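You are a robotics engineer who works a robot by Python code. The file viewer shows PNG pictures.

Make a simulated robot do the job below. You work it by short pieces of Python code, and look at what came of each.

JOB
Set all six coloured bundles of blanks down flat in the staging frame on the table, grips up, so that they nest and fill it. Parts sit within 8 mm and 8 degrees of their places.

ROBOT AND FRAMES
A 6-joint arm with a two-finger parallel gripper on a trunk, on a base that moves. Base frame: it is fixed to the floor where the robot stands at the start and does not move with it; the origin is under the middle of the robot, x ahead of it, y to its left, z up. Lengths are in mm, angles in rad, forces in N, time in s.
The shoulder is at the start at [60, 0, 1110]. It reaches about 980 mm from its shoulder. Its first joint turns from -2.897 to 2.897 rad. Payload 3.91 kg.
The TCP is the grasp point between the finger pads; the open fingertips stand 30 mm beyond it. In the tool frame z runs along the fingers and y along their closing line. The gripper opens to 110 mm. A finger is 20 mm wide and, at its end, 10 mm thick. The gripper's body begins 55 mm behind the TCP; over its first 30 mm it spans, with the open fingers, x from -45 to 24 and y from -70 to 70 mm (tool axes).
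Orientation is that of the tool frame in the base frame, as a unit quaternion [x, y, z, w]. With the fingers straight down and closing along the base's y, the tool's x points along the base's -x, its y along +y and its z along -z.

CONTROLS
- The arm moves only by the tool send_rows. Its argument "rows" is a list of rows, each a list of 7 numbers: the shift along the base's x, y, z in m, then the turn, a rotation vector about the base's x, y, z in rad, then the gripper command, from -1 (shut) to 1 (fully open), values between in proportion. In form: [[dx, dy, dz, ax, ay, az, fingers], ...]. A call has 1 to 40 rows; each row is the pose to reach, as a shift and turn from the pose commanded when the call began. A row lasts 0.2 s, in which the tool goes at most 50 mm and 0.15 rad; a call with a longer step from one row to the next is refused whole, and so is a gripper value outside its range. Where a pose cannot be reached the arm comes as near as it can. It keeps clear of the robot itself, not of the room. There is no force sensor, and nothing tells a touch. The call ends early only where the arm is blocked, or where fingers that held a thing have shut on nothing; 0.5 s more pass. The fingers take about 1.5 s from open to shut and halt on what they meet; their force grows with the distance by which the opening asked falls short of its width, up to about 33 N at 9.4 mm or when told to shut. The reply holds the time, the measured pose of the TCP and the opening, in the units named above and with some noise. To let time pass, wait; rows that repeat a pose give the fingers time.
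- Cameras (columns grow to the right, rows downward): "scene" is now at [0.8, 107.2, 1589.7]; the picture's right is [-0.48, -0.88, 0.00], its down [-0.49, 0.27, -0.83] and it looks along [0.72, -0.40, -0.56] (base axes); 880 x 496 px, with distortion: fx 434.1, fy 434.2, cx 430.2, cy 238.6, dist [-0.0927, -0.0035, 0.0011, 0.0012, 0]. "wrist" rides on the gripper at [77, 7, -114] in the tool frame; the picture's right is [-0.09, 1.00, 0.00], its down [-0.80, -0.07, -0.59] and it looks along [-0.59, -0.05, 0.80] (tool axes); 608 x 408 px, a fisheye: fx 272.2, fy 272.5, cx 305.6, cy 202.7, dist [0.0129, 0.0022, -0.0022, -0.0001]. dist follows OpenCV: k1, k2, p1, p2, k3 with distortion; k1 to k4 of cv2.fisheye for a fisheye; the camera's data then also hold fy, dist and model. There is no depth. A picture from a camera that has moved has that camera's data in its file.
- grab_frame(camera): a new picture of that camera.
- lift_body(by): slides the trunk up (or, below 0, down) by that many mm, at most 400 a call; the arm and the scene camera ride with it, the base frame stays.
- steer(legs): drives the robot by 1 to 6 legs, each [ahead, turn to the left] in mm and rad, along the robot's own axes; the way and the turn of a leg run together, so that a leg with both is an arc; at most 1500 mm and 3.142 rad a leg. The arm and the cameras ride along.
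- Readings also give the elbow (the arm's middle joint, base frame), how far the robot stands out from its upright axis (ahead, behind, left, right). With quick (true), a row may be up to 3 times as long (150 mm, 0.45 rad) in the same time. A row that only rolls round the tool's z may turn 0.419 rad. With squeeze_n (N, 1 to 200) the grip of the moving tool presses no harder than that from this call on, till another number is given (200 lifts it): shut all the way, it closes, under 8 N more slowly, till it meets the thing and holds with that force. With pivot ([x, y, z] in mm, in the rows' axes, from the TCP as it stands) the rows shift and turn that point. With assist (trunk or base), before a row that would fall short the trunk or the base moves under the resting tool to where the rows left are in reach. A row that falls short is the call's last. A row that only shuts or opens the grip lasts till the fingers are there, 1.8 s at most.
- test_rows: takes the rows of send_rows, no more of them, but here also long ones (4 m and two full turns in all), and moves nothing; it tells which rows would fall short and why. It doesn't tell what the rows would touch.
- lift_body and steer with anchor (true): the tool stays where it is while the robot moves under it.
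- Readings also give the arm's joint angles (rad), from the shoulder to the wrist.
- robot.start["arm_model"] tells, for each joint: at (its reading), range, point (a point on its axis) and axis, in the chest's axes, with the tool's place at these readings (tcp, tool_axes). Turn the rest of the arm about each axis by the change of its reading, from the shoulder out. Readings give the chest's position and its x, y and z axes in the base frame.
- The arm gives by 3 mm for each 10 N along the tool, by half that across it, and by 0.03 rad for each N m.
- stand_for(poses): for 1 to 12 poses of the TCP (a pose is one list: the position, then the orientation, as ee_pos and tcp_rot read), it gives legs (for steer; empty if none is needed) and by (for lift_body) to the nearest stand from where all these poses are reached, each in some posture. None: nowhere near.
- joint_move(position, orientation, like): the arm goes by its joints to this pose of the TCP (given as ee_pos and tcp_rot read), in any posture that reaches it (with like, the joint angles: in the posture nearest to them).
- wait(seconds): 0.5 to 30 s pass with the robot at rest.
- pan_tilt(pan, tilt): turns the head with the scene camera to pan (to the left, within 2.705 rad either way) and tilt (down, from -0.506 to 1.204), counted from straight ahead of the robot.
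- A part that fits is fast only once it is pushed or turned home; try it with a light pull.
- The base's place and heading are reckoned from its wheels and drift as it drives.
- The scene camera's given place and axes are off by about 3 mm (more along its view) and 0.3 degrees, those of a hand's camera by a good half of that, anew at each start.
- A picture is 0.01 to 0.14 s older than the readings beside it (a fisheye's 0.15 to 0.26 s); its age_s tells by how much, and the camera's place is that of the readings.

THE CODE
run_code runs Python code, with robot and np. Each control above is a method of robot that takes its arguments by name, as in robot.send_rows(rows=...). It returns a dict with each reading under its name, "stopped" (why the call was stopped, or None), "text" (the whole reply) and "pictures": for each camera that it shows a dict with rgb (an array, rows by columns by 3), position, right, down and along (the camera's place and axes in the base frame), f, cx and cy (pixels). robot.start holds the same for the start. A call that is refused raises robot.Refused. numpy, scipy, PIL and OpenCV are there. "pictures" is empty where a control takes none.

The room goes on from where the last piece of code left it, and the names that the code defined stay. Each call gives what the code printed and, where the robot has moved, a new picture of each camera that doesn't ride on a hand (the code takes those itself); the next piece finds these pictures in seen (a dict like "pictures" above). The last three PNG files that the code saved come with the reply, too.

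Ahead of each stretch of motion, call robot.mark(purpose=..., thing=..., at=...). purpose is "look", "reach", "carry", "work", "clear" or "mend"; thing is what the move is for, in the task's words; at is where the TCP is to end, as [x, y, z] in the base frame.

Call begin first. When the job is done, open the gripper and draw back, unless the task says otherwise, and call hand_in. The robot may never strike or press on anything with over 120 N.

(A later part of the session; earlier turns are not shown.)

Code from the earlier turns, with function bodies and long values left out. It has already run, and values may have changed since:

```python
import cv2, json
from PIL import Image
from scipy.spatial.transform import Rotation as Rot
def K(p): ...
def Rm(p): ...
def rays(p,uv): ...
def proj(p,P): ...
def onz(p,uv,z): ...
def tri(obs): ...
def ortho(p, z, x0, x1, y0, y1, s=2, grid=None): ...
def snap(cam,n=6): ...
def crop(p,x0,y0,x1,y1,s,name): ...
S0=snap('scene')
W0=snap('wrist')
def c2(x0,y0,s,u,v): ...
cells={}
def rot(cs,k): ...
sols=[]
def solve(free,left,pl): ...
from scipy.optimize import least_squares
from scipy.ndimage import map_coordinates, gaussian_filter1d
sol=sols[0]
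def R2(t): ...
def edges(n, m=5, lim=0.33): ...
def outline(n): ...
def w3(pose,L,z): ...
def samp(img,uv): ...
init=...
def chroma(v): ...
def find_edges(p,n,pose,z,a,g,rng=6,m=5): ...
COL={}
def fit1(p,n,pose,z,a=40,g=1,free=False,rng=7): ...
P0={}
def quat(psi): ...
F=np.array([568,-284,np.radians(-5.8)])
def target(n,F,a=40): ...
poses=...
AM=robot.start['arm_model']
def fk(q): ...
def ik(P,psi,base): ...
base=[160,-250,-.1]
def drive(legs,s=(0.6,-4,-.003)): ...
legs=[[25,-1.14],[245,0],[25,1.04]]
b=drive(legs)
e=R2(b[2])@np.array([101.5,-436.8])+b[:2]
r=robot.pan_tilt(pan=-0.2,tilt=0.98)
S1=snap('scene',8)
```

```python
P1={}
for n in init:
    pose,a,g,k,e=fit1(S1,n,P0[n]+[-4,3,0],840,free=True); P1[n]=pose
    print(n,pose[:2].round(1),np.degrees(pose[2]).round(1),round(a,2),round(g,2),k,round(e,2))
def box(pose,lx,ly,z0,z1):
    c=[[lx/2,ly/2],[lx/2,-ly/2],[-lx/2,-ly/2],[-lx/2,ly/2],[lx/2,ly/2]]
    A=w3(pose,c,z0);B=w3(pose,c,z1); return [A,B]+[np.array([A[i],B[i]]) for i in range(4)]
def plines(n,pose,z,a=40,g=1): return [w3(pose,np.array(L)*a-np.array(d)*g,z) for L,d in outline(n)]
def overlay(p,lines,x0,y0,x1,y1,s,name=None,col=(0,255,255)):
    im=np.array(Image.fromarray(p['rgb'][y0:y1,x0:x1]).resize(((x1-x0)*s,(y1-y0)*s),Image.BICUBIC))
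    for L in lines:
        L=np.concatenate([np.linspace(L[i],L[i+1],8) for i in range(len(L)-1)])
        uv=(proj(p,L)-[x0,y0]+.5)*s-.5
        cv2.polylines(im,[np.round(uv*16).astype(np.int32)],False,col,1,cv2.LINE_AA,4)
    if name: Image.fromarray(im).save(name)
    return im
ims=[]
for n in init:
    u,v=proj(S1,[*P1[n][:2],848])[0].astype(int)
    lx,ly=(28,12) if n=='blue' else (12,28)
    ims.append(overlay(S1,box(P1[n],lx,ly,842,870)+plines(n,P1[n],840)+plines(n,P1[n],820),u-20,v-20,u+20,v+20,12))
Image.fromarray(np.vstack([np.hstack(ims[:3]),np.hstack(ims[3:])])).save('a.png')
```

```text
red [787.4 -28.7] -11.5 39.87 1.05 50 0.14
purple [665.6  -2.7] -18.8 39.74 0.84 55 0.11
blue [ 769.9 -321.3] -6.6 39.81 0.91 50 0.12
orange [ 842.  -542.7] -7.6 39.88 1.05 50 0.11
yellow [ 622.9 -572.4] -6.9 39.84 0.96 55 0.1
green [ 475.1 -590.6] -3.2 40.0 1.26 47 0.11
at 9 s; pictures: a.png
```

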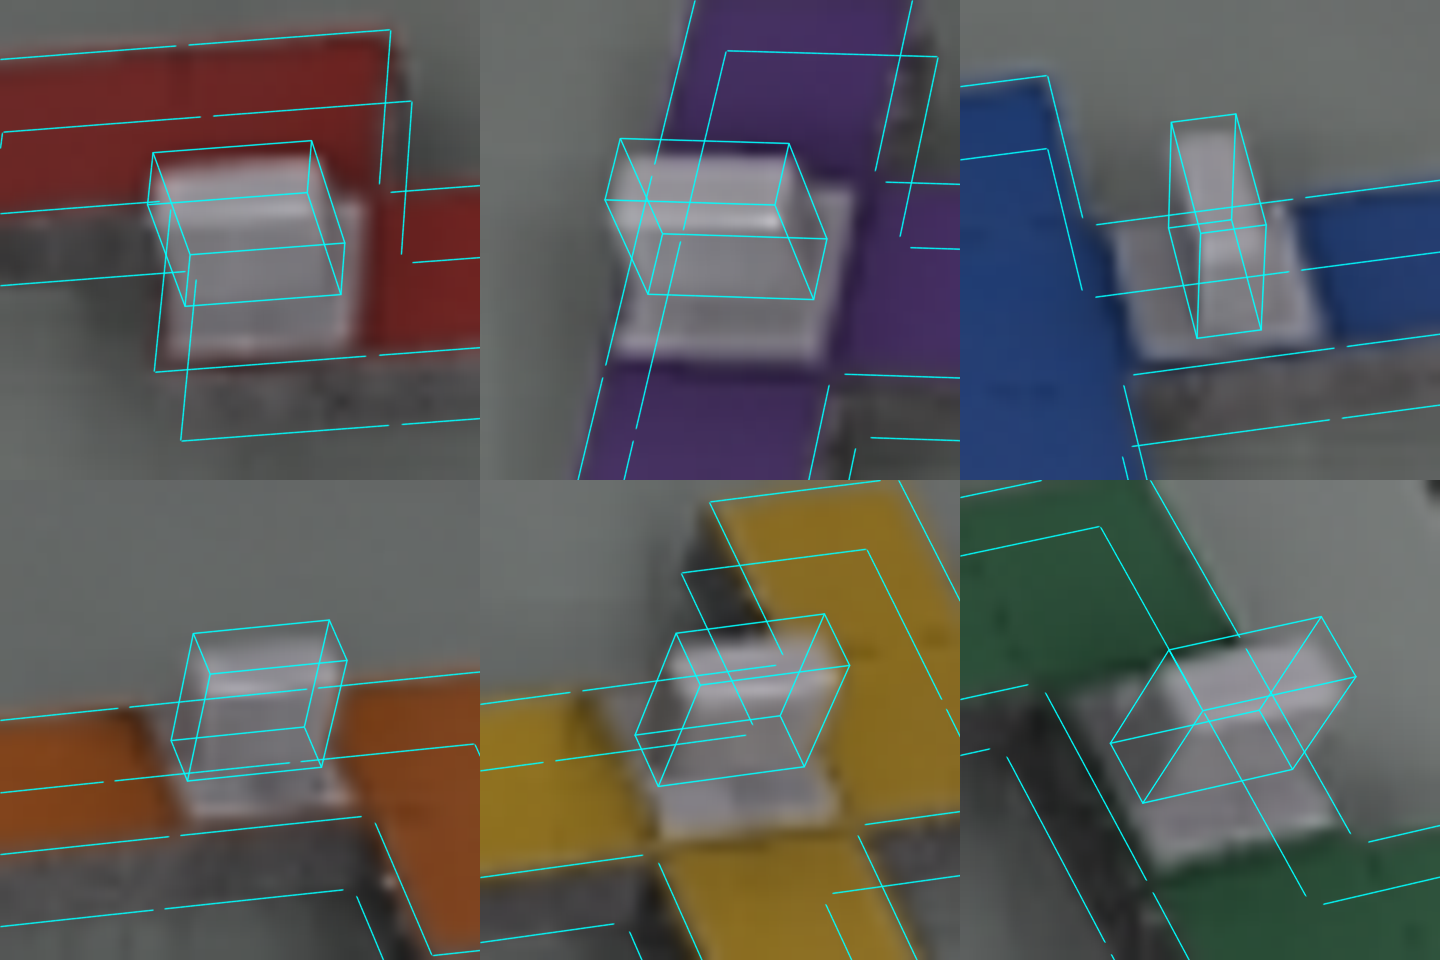

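```python
from scipy.interpolate import interp1d
CMD={'p':np.array([203.9,-683.5,1128.15]),'R':Rot.from_quat([0.0447,0.999,0.0007,0.0005]),'g':1.0}
LOG=[]
def gv(mm): return float(np.clip(mm/55-1,-1,1))
def psi_of(R): m=R.as_matrix(); return np.arctan2(-m[0,1],m[1,1])
def rounded(pts,rad):
    pts=[np.array(p,float) for p in pts]; out=[pts[0]]
    for i in range(1,len(pts)-1):
        a,b,c=pts[i-1:i+2]; ra,rc=rad[i-1]
        A=b+(a-b)*min(1,ra/np.linalg.norm(a-b)); C=b+(c-b)*min(1,rc/np.linalg.norm(c-b))
        for t in np.linspace(0,1,25): out.append((1-t)**2*A+2*t*(1-t)*b+t*t*C)
    out.append(pts[-1]); out=np.array(out)
    s=np.r_[0,np.cumsum(np.linalg.norm(np.diff(out,axis=0),axis=1)+1e-9)]
    return interp1d(s/s[-1],out,axis=0)(np.linspace(0,1,600)),s[-1]
def plan(pts,psi=None,rad=(),grip=None,turn=(0,1),gw=(0,1),v=44,w=.135,nmin=2,tilt=(0,0),ramp=3):
    P,L=rounded([CMD['p']]+list(pts),rad); u=np.linspace(0,1,len(P))
    p0=psi_of(CMD['R']); psi=p0 if psi is None else psi
    k=np.clip((u-turn[0])/(turn[1]-turn[0]),0,1)
    if turn!=(0,1): k=gaussian_filter1d(k,8,mode='nearest'); k=(k-k[0])/(k[-1]-k[0])
    c=np.r_[0,np.cumsum(((L/v*np.diff(u))**4+(abs(psi-p0)/w*np.diff(k))**4)**.25+1e-9)]
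    n=max(nmin,int(np.ceil(c[-1])))
    while True:
        sp=np.minimum(1,np.minimum(np.arange(1,n+1)-.3,np.arange(n,0,-1)-.5)/ramp)
        if sp.sum()>=c[-1]: break
        n+=1
    uu=np.interp(np.cumsum(sp)/sp.sum()*c[-1],c,u); kk=np.interp(uu,u,k)
    t0=(CMD['R']*Rot.from_quat(quat(p0)).inv()).as_rotvec(); t1=t0 if tilt is None else np.r_[tilt,0]
    g1=CMD['g'] if grip is None else gv(grip); rows=[]
    for a,b in zip(uu,kk):
        p=np.array([np.interp(a,u,P[:,i]) for i in range(3)])
        R=Rot.from_rotvec(t0+(t1-t0)*b)*Rot.from_quat(quat(p0+(psi-p0)*b))
        g=CMD['g']+(g1-CMD['g'])*np.clip((a-gw[0])/(gw[1]-gw[0]),0,1)
        rows.append([float(x) for x in [*((p-CMD['p'])/1000),*(R*CMD['R'].inv()).as_rotvec(),g]])
    return rows
def send(rows,**kw):
    r=robot.send_rows(rows=rows,**kw)
    CMD['p']=CMD['p']+np.array(rows[-1][:3])*1000; CMD['R']=Rot.from_rotvec(rows[-1][3:6])*CMD['R']; CMD['g']=rows[-1][6]
    LOG.append((dict(CMD),{k:v for k,v in r.items() if k!='pictures'}))
    print(len(rows),'rows; stopped',r['stopped'],'t',r['time_s'],'ee',r['ee_pos'],'err',(r['ee_pos']-CMD['p']).round(1),'rot err deg',np.degrees((Rot.from_quat(r['tcp_rot'])*CMD['R'].inv()).as_rotvec()).round(2),'gap',r['finger_gap'],'q',r['joint angles'],'chest',r['chest position'])
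    if r['stopped']: print(r['text'])
    return r
def mark(pu,th,at): robot.mark(purpose=pu,thing=th,at=[float(x) for x in at])
g=P1['green']; H=np.r_[g[:2],922]
rows=plan([np.r_[g[:2],1010],H],g[2]+np.pi/2,[(250,85)],grip=44,turn=(0,.9),gw=(0,.6))
print(len(rows),robot.test_rows(rows=rows)['text'])
```

```text
16 every row is in reach
at 9 s; pictures: scene
```

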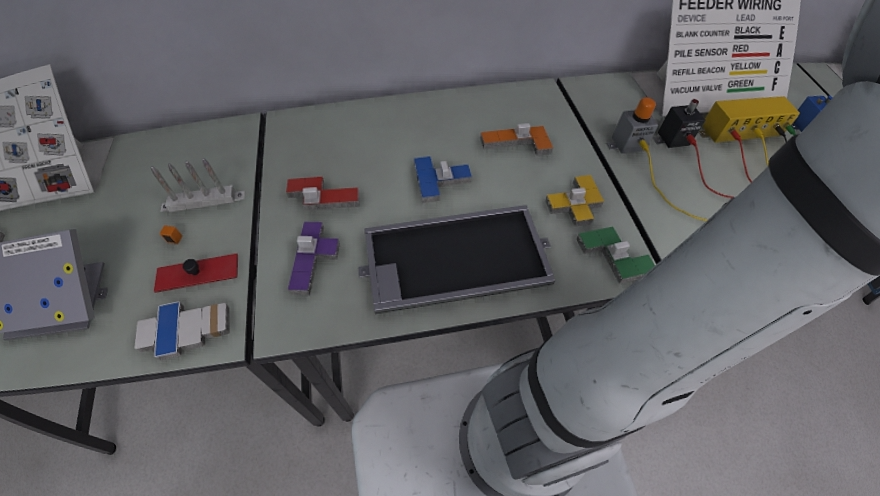

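```python
import time
mark('reach','green bundle of blanks',H)
r=send(rows)
time.sleep(.3)
for i in range(3):
    w=robot.grab_frame(camera='wrist'); print(list(w.keys()),{k:w['pictures']['wrist'][k] for k in ['position','right','along']})
W1=snap('wrist',6)
crop(W1,100,0,520,300,3,'a.png')
print(fit1(W1,'green',P1['green'],840,free=True))
Image.fromarray(ortho(W1,840,380,720,-720,-400,3,50)).save('b.png')
```

```text
16 rows; stopped None t 13.1 ee [476.0, -589.4, 921.0] err [ 0.9  1.2 -1. ] rot err deg [-0.08  0.08 -0.02] gap 44.0 q [0.808, 0.529, 0.0, 2.126, -0.01, 0.487, -2.403] chest [141.4, -239.5, 1109.7]
['stopped', 'text', 'taken', 'pictures'] {'position': array([ 464.6, -666.9, 1035.7]), 'right': array([-0.9897,  0.1431,  0.0034]), 'along': array([ 0.0818,  0.5858, -0.8063])}
['stopped', 'text', 'taken', 'pictures'] {'position': array([ 464.6, -666.9, 1035.7]), 'right': array([-0.9897,  0.1431,  0.0034]), 'along': array([ 0.0818,  0.5858, -0.8063])}
['stopped', 'text', 'taken', 'pictures'] {'position': array([ 464.6, -666.9, 1035.7]), 'right': array([-0.9897,  0.1431,  0.0034]), 'along': array([ 0.0818,  0.5858, -0.8063])}
(array([ 4.77595122e+02, -5.92317252e+02, -5.53368003e-02]), np.float64(40.01372947971081), np.float64(1.205973391386677), 39, np.float64(0.13690795119434274))
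at 13 s; pictures: scene, a.png, b.png
```

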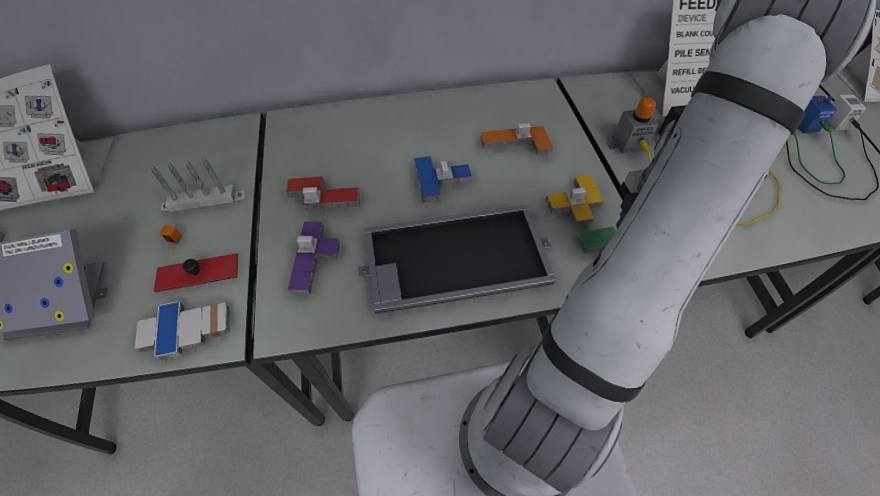

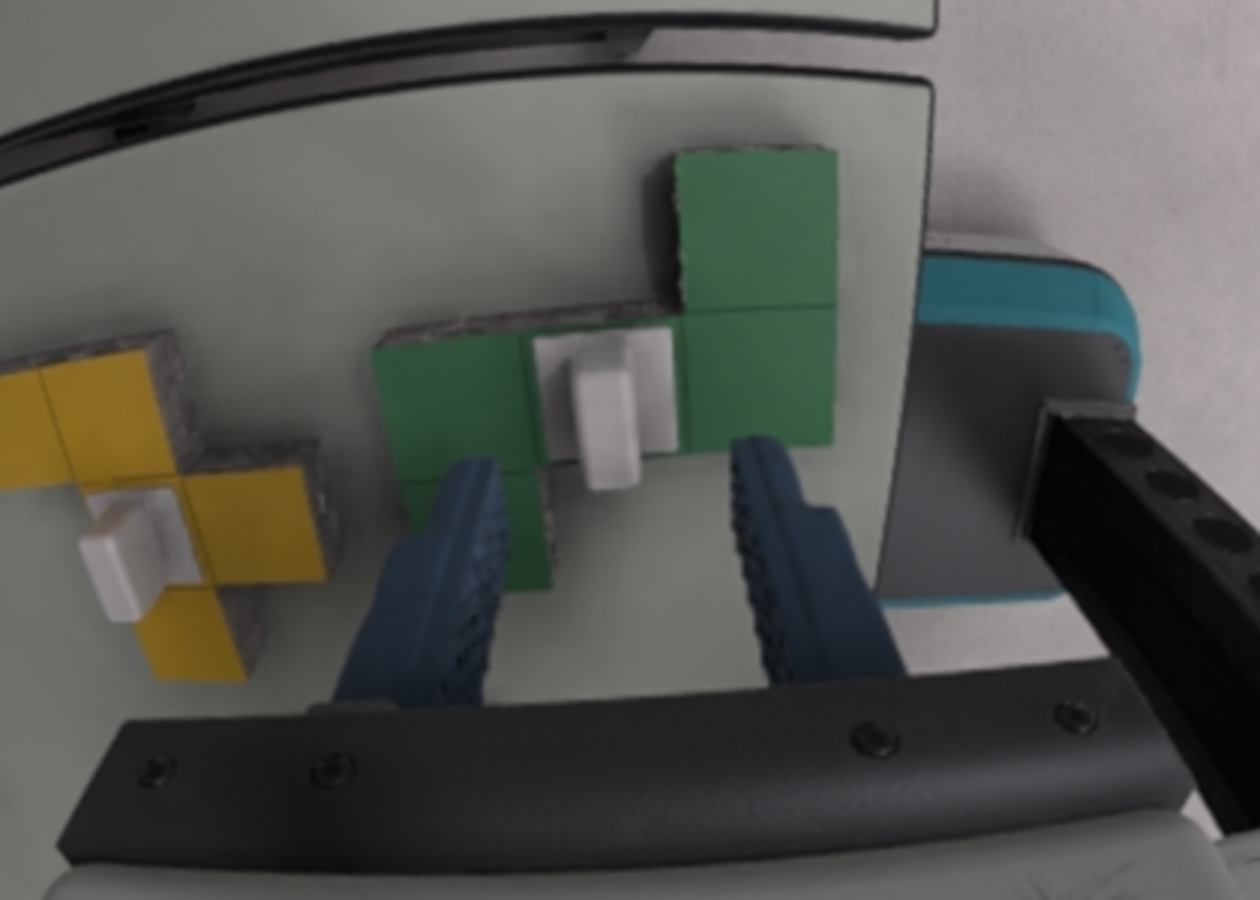

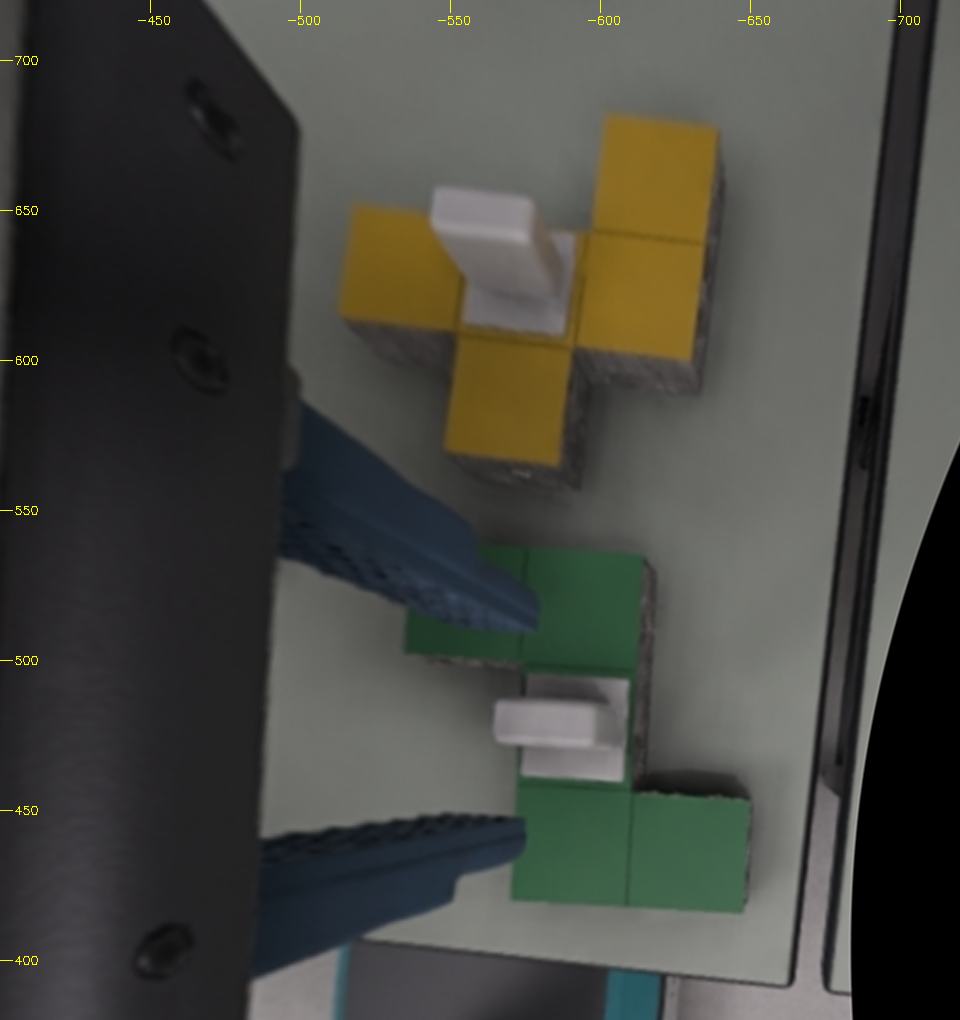

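```python
Rt0=np.array(AM['tool_axes']).T
RCT=Rm(W0)@Rt0   # rows: camera axes in tool frame
CT=np.array([77.,7,-114])
def tool(p):
    R=Rm(p).T@RCT; return p['position']-R@CT,Rot.from_matrix(R)
def intool(p):
    q=dict(p); q['position']=CT.copy(); q['right'],q['down'],q['along']=RCT; return q
def terr(p):
    t,R=tool(p); return (t-CMD['p']).round(2),np.degrees((R*CMD['R'].inv()).as_rotvec()).round(2)
print(terr(W1))
L=[np.array([[10,s*22,0],[10,s*22,30],[-10,s*22,30],[-10,s*22,0]]) for s in(1,-1)]+[np.array([[10,s*22,30],[10,s*32,30]]) for s in(1,-1)]
overlay(intool(W1),L,220,130,400,240,8,'a.png')
L=[np.array([[10,s*55,0],[10,s*55,30],[-10,s*55,30],[-10,s*55,0]]) for s in(1,-1)]+[np.array([[10,s*55,30],[10,s*65,30]]) for s in(1,-1)]
overlay(intool(W0),L,140,130,490,250,4,'b.png')
pg=fit1(W1,'green',P1['green'],840,g=1.1)[0]; py=fit1(W1,'yellow',P1['yellow'],840,g=1.1)[0]
print(pg,py,fit1(W1,'yellow',P1['yellow'],840,free=True))
overlay(W1,box(pg,12,26,842,866)+box(py,12,26,842,866)+plines('green',pg,840)+plines('green',pg,820)+plines('yellow',py,840)+plines('yellow',py,820),70,40,390,240,5,'c.png')
```

```text
(array([ 0.33, -0.28, -0.63]), array([-0.21,  0.23, -0.01]))
[ 4.77612158e+02 -5.92266741e+02 -5.53265058e-02] [ 6.25778886e+02 -5.74045822e+02 -1.20274742e-01] (array([ 6.25808038e+02, -5.74027450e+02, -1.20243435e-01]), np.float64(40.041664648671), np.float64(1.0238021201316687), 54, np.float64(0.06931289548001551))
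at 13 s; pictures: a.png, b.png, c.png
```

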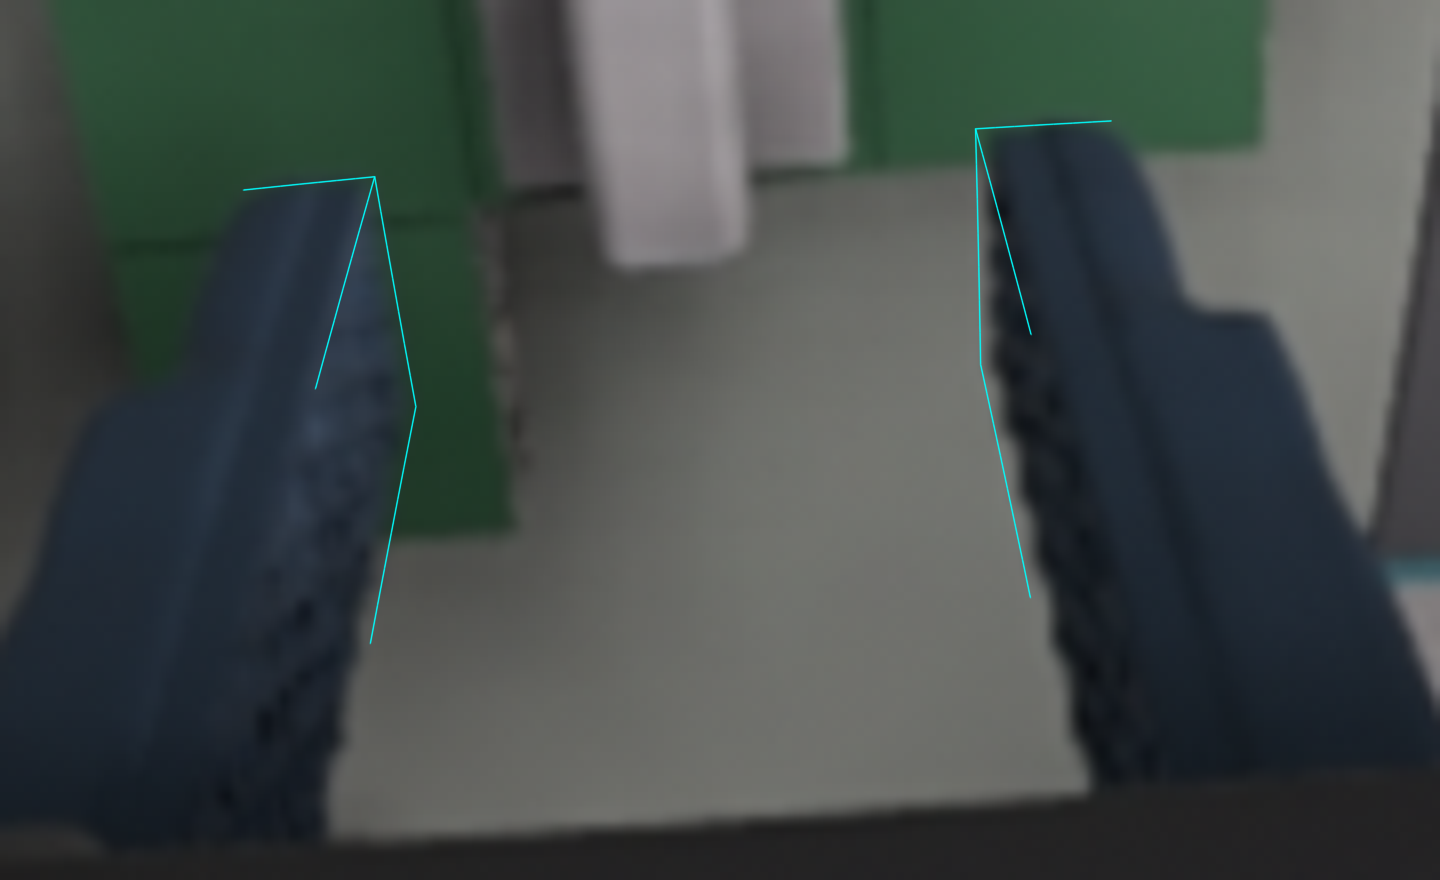

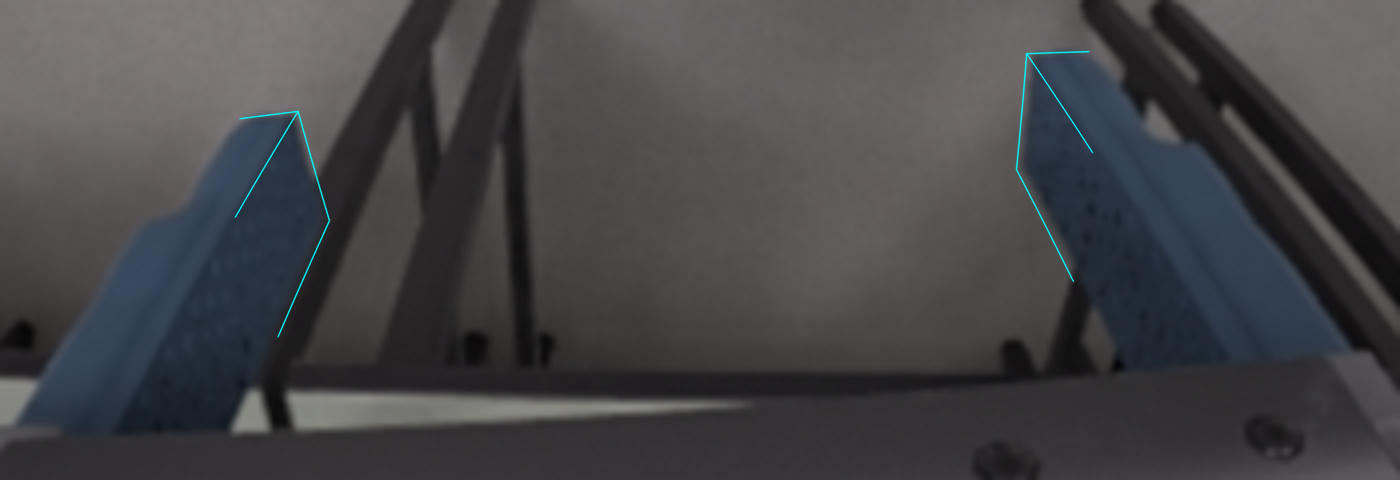

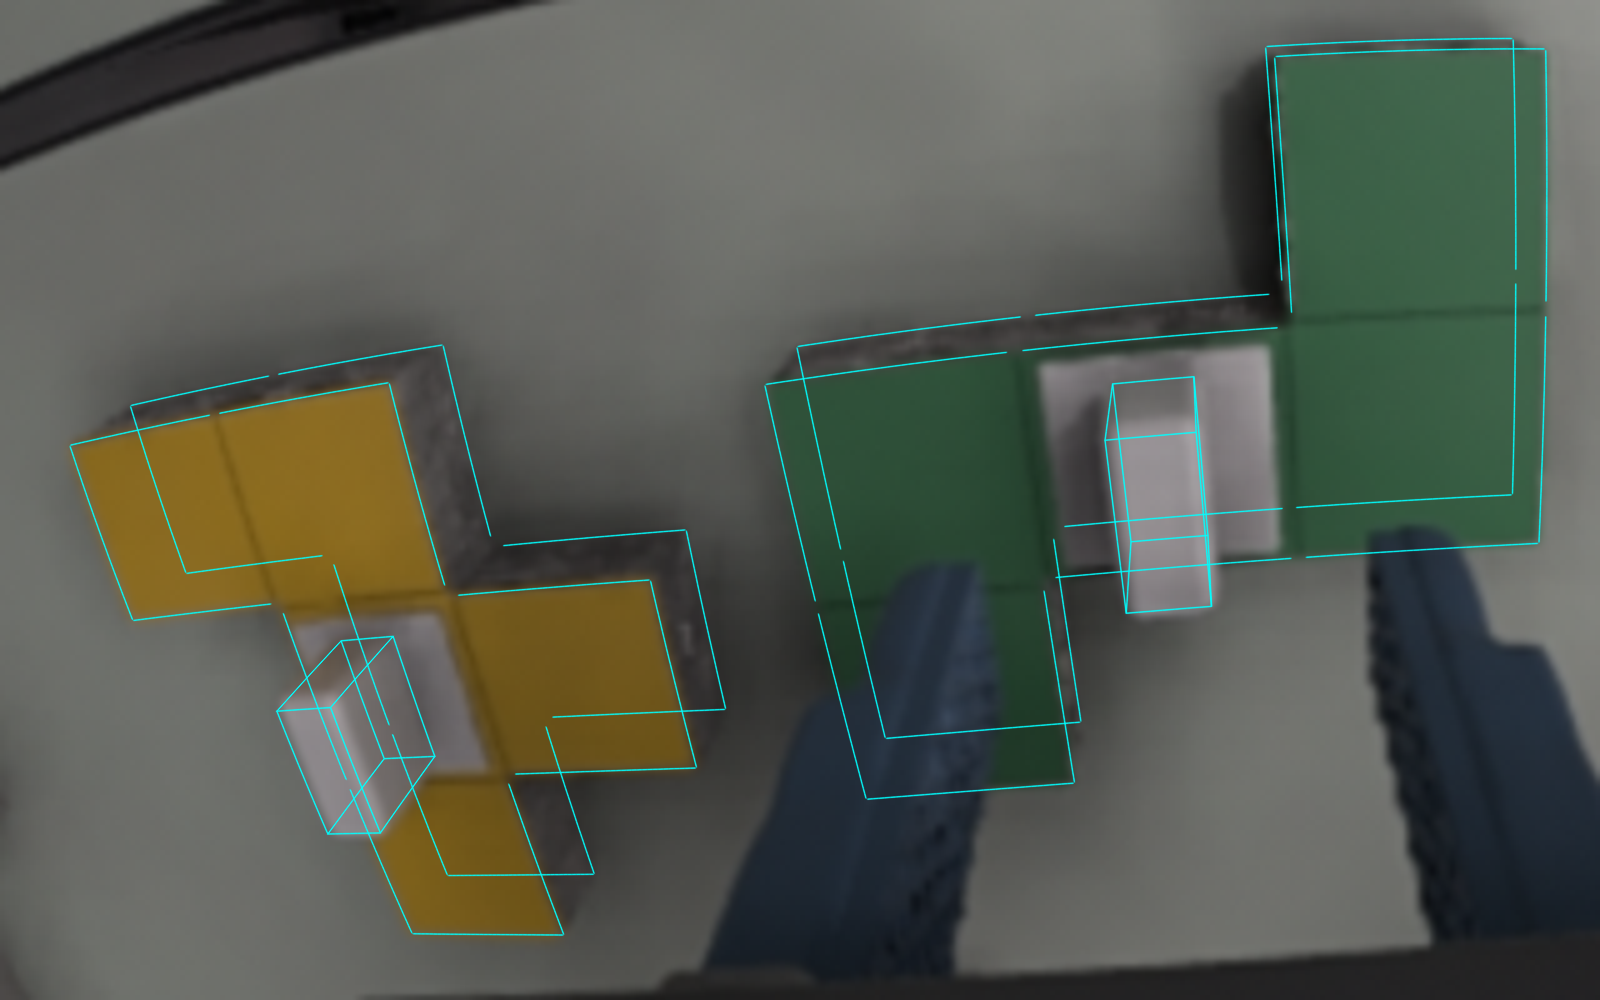

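```python
ZG=875.0
def grip(mm,n=1,**kw): return send([[0,0,0,0,0,0,gv(mm)]]*n,**kw)
def wsnap(n=6):
    time.sleep(.3); p=snap('wrist',n); print('tool err',*terr(p)); return p
T=np.r_[pg[:2]-[.3,-.3],ZG]
mark('reach','green bundle of blanks',T)
rows=plan([T],pg[2]+np.pi/2,grip=32,v=25,ramp=2)
rows.append(rows[-1][:6]+[-1])
r=send(rows)
W2=wsnap()
print(fit1(W2,'green',pg,840,free=True)); print(fit1(W2,'yellow',py,840,free=True))
crop(W2,60,0,540,280,3,'a.png')
# frame
def frame_samples(hx,hy,bx,by):
    S=[]
    for y in np.linspace(-152,152,40): S.append(((hx,y),(1,0),0))
    for y in np.linspace(-152,112,34): S.append(((-hx,y),(-1,0),1))
    for x in np.linspace(8,72,12): S.append(((x,hy),(0,1),2))
    for x in np.linspace(-72,72,24): S.append(((x,-hy),(0,-1),3))
    for y in np.linspace(127,153,6): S.append(((bx,y),(-1,0),4))
    for x in np.linspace(-72,-8,12): S.append(((x,by),(0,1),5))
    return S
def frame_edges(p,F,z,hx=81,hy=161,bx=-1,by=121,rng=6):
    out=[]; ts=np.arange(-rng,rng+.01,.2); H,W=p['rgb'].shape[:2]; img=p['rgb'].astype(float)
    for q,d,k in frame_samples(hx,hy,bx,by):
        uv=proj(p,w3(F,np.array(q)+ts[:,None]*d,z))
        if uv.min()<2 or uv[:,0].max()>W-3 or uv[:,1].max()>H-3: continue
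        c=samp(img,uv); v=c.mean(1); lo=v[:5].mean(); hi=v[-8:].mean()
        if lo>45 or hi<lo+25 or np.linalg.norm(chroma(c),axis=1).max()>16: continue
        i=np.argmax(v>(lo+hi)/2)
        if i==0: continue
        t=((lo+hi)/2-v[i-1])/(v[i]-v[i-1]); out.append((k,uv[i-1]*(1-t)+uv[i]*t))
    return np.array([o[0] for o in out]),np.array([o[1] for o in out])
def frame_report(p,F,z,**kw):
    k,uv=frame_edges(p,F,z,**kw); X=(onz(p,uv,z)[:,:2]-F[:2])@R2(F[2])
    for j,nm in enumerate(['far','near','left','right','blk far','blk right']):
        Y=X[k==j]
        if len(Y)<3: continue
        a=0 if j in(0,1,4) else 1
        c=np.polyfit(Y[:,1-a],Y[:,a],1); print('  ',nm,len(Y),'at',np.median(Y[:,a]).round(2),'mid',Y[:,1-a].mean().round(),'ang',(np.degrees(c[0])*(1 if a else -1)).round(2),'sd',np.std(np.polyval(c,Y[:,1-a])-Y[:,a]).round(2))
F=np.array([565,-281,np.radians(-6.3)])
for z in (836,):
    frame_report(S1,F,z); print(); frame_report(S0,F+[3.4,-4.7,.0017],z)
```

```text
5 rows; stopped None t 14.9 ee [477.8, -591.3, 875.2] err [0.5 0.7 0.2] rot err deg [ 0.16 -0.    0.09] gap 13.0 q [0.812, 0.639, 0.0, 2.115, 0.003, 0.391, -2.419] chest [141.5, -239.6, 1109.7]
tool err [ 0.    1.77 -0.46] [ 0.12  0.06 -0.13]
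(array([ 4.77123884e+02, -5.90346632e+02, -5.62762993e-02]), np.float64(39.709370839460966), np.float64(1.0530093166122187), 33, np.float64(0.06617234398231298))
(array([ 6.24752547e+02, -5.72705405e+02, -1.21184346e-01]), np.float64(39.66279935921867), np.float64(0.9884556125872276), 44, np.float64(0.07461933670169607))
   far 40 at 79.53 mid 0.0 ang -0.1 sd 0.57
   near 34 at -79.49 mid -20.0 ang -0.11 sd 0.17
   left 12 at 159.08 mid 40.0 ang 0.07 sd 0.29
   right 24 at -161.17 mid 0.0 ang -0.05 sd 0.22
   blk far 6 at 0.71 mid 140.0 ang 0.69 sd 0.21
   blk right 12 at 119.43 mid -40.0 ang 0.08 sd 0.27

   far 40 at 78.9 mid -0.0 ang -0.31 sd 0.56
   near 34 at -80.1 mid -20.0 ang -0.14 sd 0.25
   left 12 at 159.0 mid 40.0 ang -0.03 sd 0.2
   right 24 at -161.07 mid 0.0 ang -0.09 sd 0.3
   blk far 6 at 0.37 mid 140.0 ang -0.37 sd 0.21
   blk right 12 at 119.32 mid -40.0 ang 0.45 sd 0.17
at 15 s; pictures: scene, a.png
```

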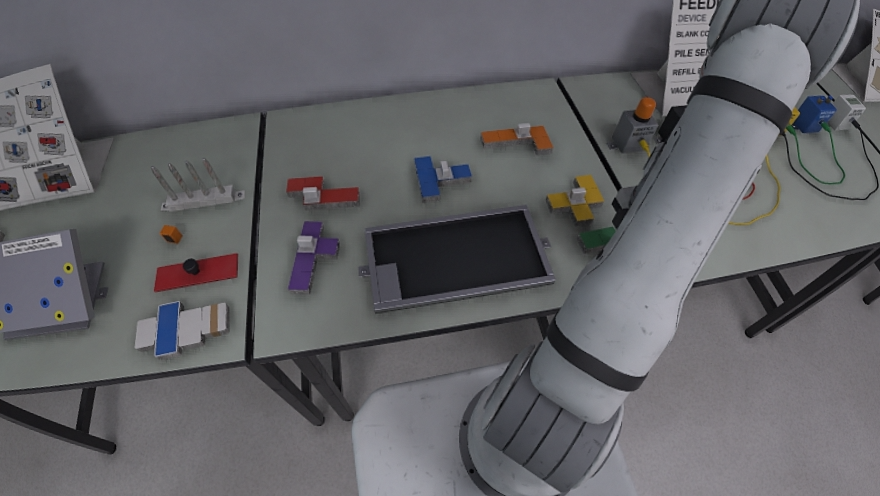

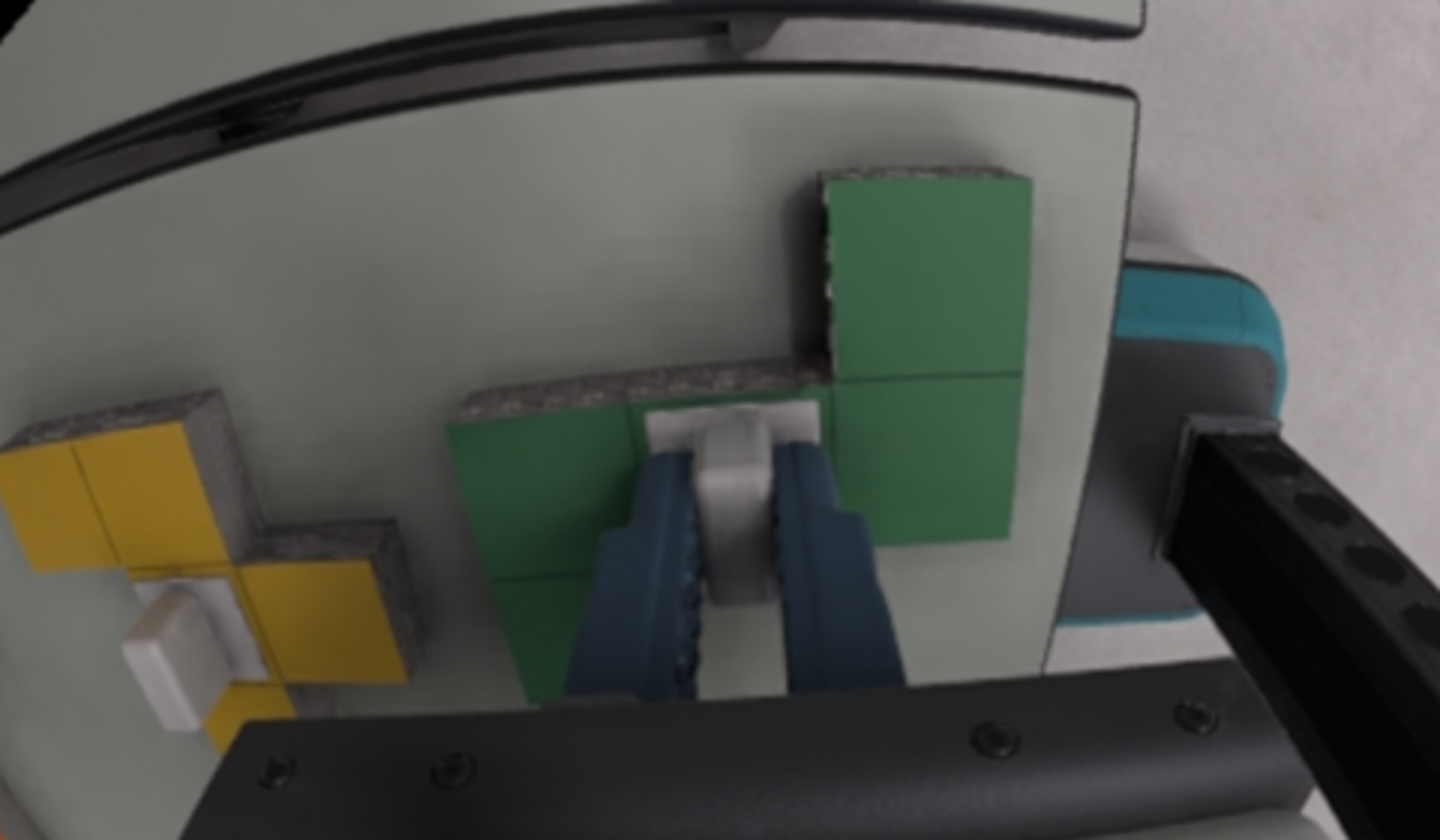

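```python
F=np.array([569.3,-283.8,np.radians(-6.4)])
t=target('green',F); ZH=903
mark('carry','green bundle of blanks',[*t[:2],ZG])
p=CMD['p']
rows=plan([np.r_[p[:2],960],np.r_[t[:2],960],np.r_[t[:2],ZH]],t[2]+np.pi/2,[(60,110),(110,50)],turn=(.15,.85),v=40)
r=send(rows)
W3=wsnap()
crop(W3,60,0,540,280,3,'a.png')
Image.fromarray(np.clip(ortho(W3,835,440,720,-400,-40,4,50)*2.,0,255).astype(np.uint8)).save('b.png')
frame_report(W3,F,835)
print(t,fit1(W3,'green',t,ZH-36,free=True))
```

```text
16 rows; stopped None t 18.5 ee [560.7, -181.9, 902.6] err [ 0.1  0.3 -0.4] rot err deg [-0.09 -0.08  0.24] gap 13.1 q [-0.264, 0.473, 0.0, 2.358, -0.003, 0.311, -1.281] chest [142.3, -239.1, 1108.5]
tool err [1.2  1.38 0.9 ] [-0.08 -0.01 -0.01]
   far 22 at 79.42 mid 70.0 ang -0.02 sd 0.09
   near 4 at -81.46 mid 28.0 ang 0.12 sd 0.03
   left 3 at 162.81 mid 66.0 ang 0.28 sd 0.06
[ 5.60571535e+02 -1.82193829e+02 -1.11701072e-01] (array([ 5.62155518e+02, -1.79996574e+02, -1.11498604e-01]), np.float64(40.44147888169347), np.float64(1.2798239984233317), 40, np.float64(0.07268253713831463))
at 18 s; pictures: scene, a.png, b.png
```

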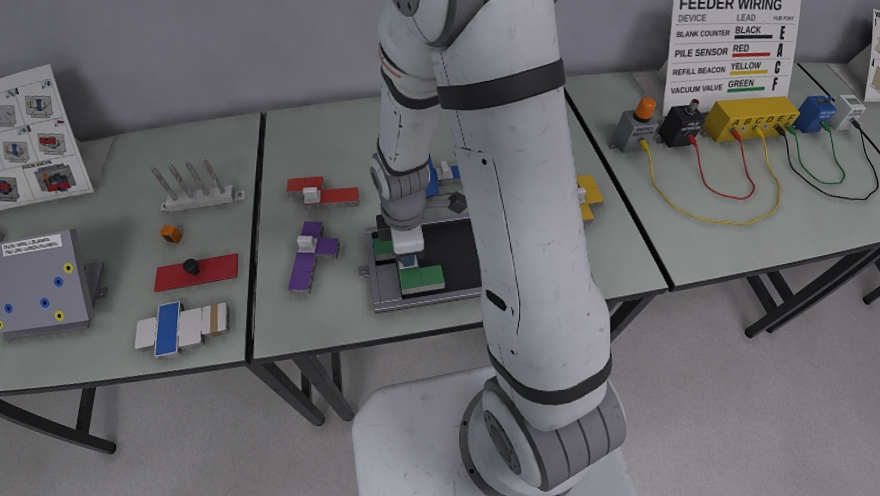

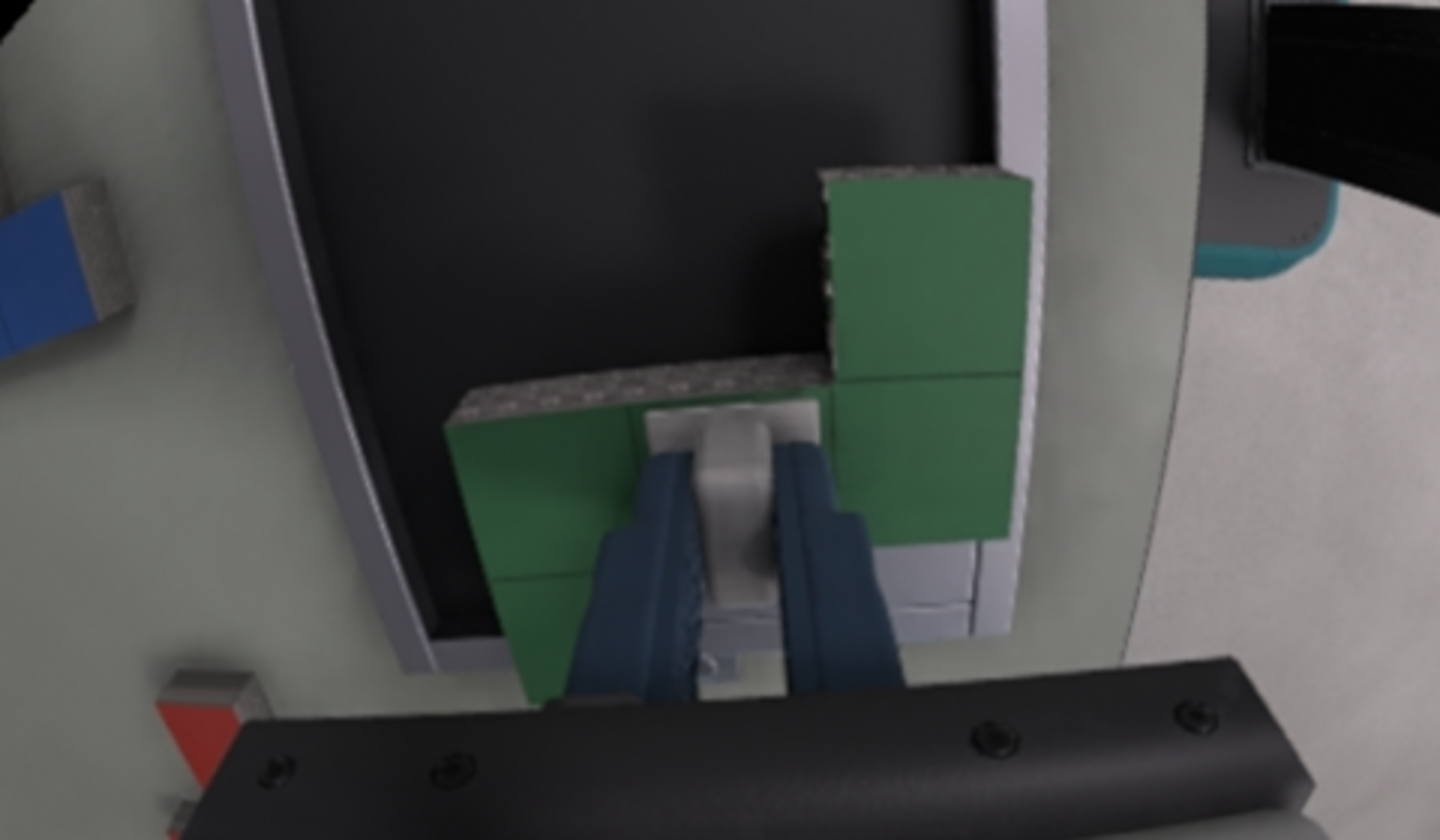

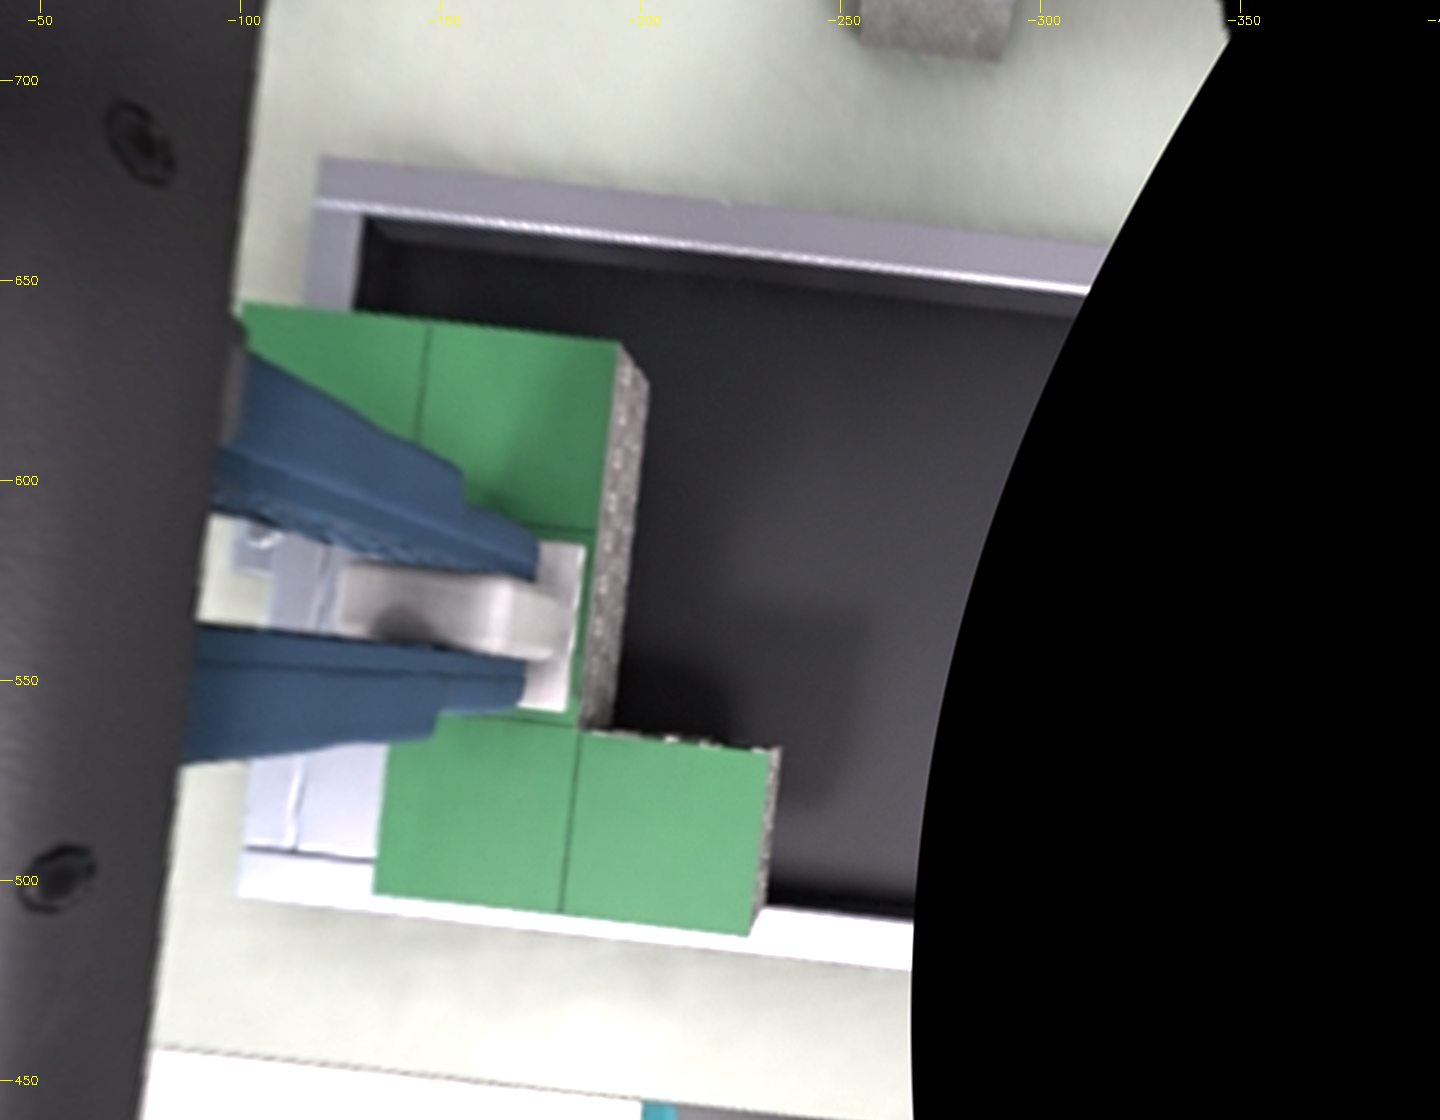

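```python
def fortho(p,F,z,x0,x1,y0,y1,s):
    xs=x1-(np.arange(int((x1-x0)*s))+.5)/s; ys=y1-(np.arange(int((y1-y0)*s))+.5)/s
    X,Y=np.meshgrid(xs,ys,indexing='ij'); uv=proj(p,w3(F,np.c_[X.ravel(),Y.ravel()],z)).astype(np.float32)
    return cv2.remap(np.ascontiguousarray(p['rgb']),uv[:,0].reshape(X.shape),uv[:,1].reshape(X.shape),cv2.INTER_CUBIC)
def prof(p,F,z,axis,rng,span):
    ts=np.arange(*rng,.25); V=0; ss=np.linspace(*span,40)
    for s_ in ss:
        L=np.c_[ts,np.full(len(ts),s_)]; V=V+samp(p['rgb'],proj(p,w3(F,L if axis==0 else L[:,::-1],z)))/40
    return ts,V
def plot(profs,name):
    im=np.full((190*len(profs),1450,3),255,np.uint8)
    for i,(nm,(ts,V)) in enumerate(profs):
        o=190*i; X=(ts-ts[0])*35+20
        for t in np.arange(np.ceil(ts[0]),ts[-1]):
            x=int((t-ts[0])*35+20); cv2.line(im,(x,o),(x,o+170),(220,220,220),1)
            if t%2==0: cv2.putText(im,str(int(t)),(x-12,o+184),0,.4,(0,0,0))
        cv2.polylines(im,[np.c_[X,o+170-V.mean(1)].astype(np.int32)],False,(0,0,0),1)
        cv2.polylines(im,[np.c_[X,o+90-5*(V[:,2]-V[:,1])].astype(np.int32)],False,(0,0,255),1)
        cv2.putText(im,nm,(25,o+15),0,.5,(255,0,0))
    Image.fromarray(im).save(name)
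plot([('far',prof(W3,F,835,0,(65,105),(0,140))),('near',prof(W3,F,835,0,(-105,-65),(12,35))),('near2',prof(W3,F,835,0,(-105,-65),(148,158))),('left',prof(W3,F,835,1,(145,185),(62,72))),('left2',prof(W3,F,835,1,(145,185),(-76,-62)))],'a.png')
FS=np.array([565,-281,np.radians(-6.4)])
plot([('far',prof(S1,FS,836,0,(65,105),(-140,140))),('near',prof(S1,FS,836,0,(-105,-65),(-140,100))),('left',prof(S1,FS,836,1,(145,185),(20,72))),('right',prof(S1,FS,836,1,(-185,-145),(20,72))),('blk',prof(S1,FS,836,1,(105,145),(-70,-10))),('blkx',prof(S1,FS,836,0,(-20,20),(126,154)))],'b.png')
```

```text
at 18 s; pictures: a.png, b.png
```

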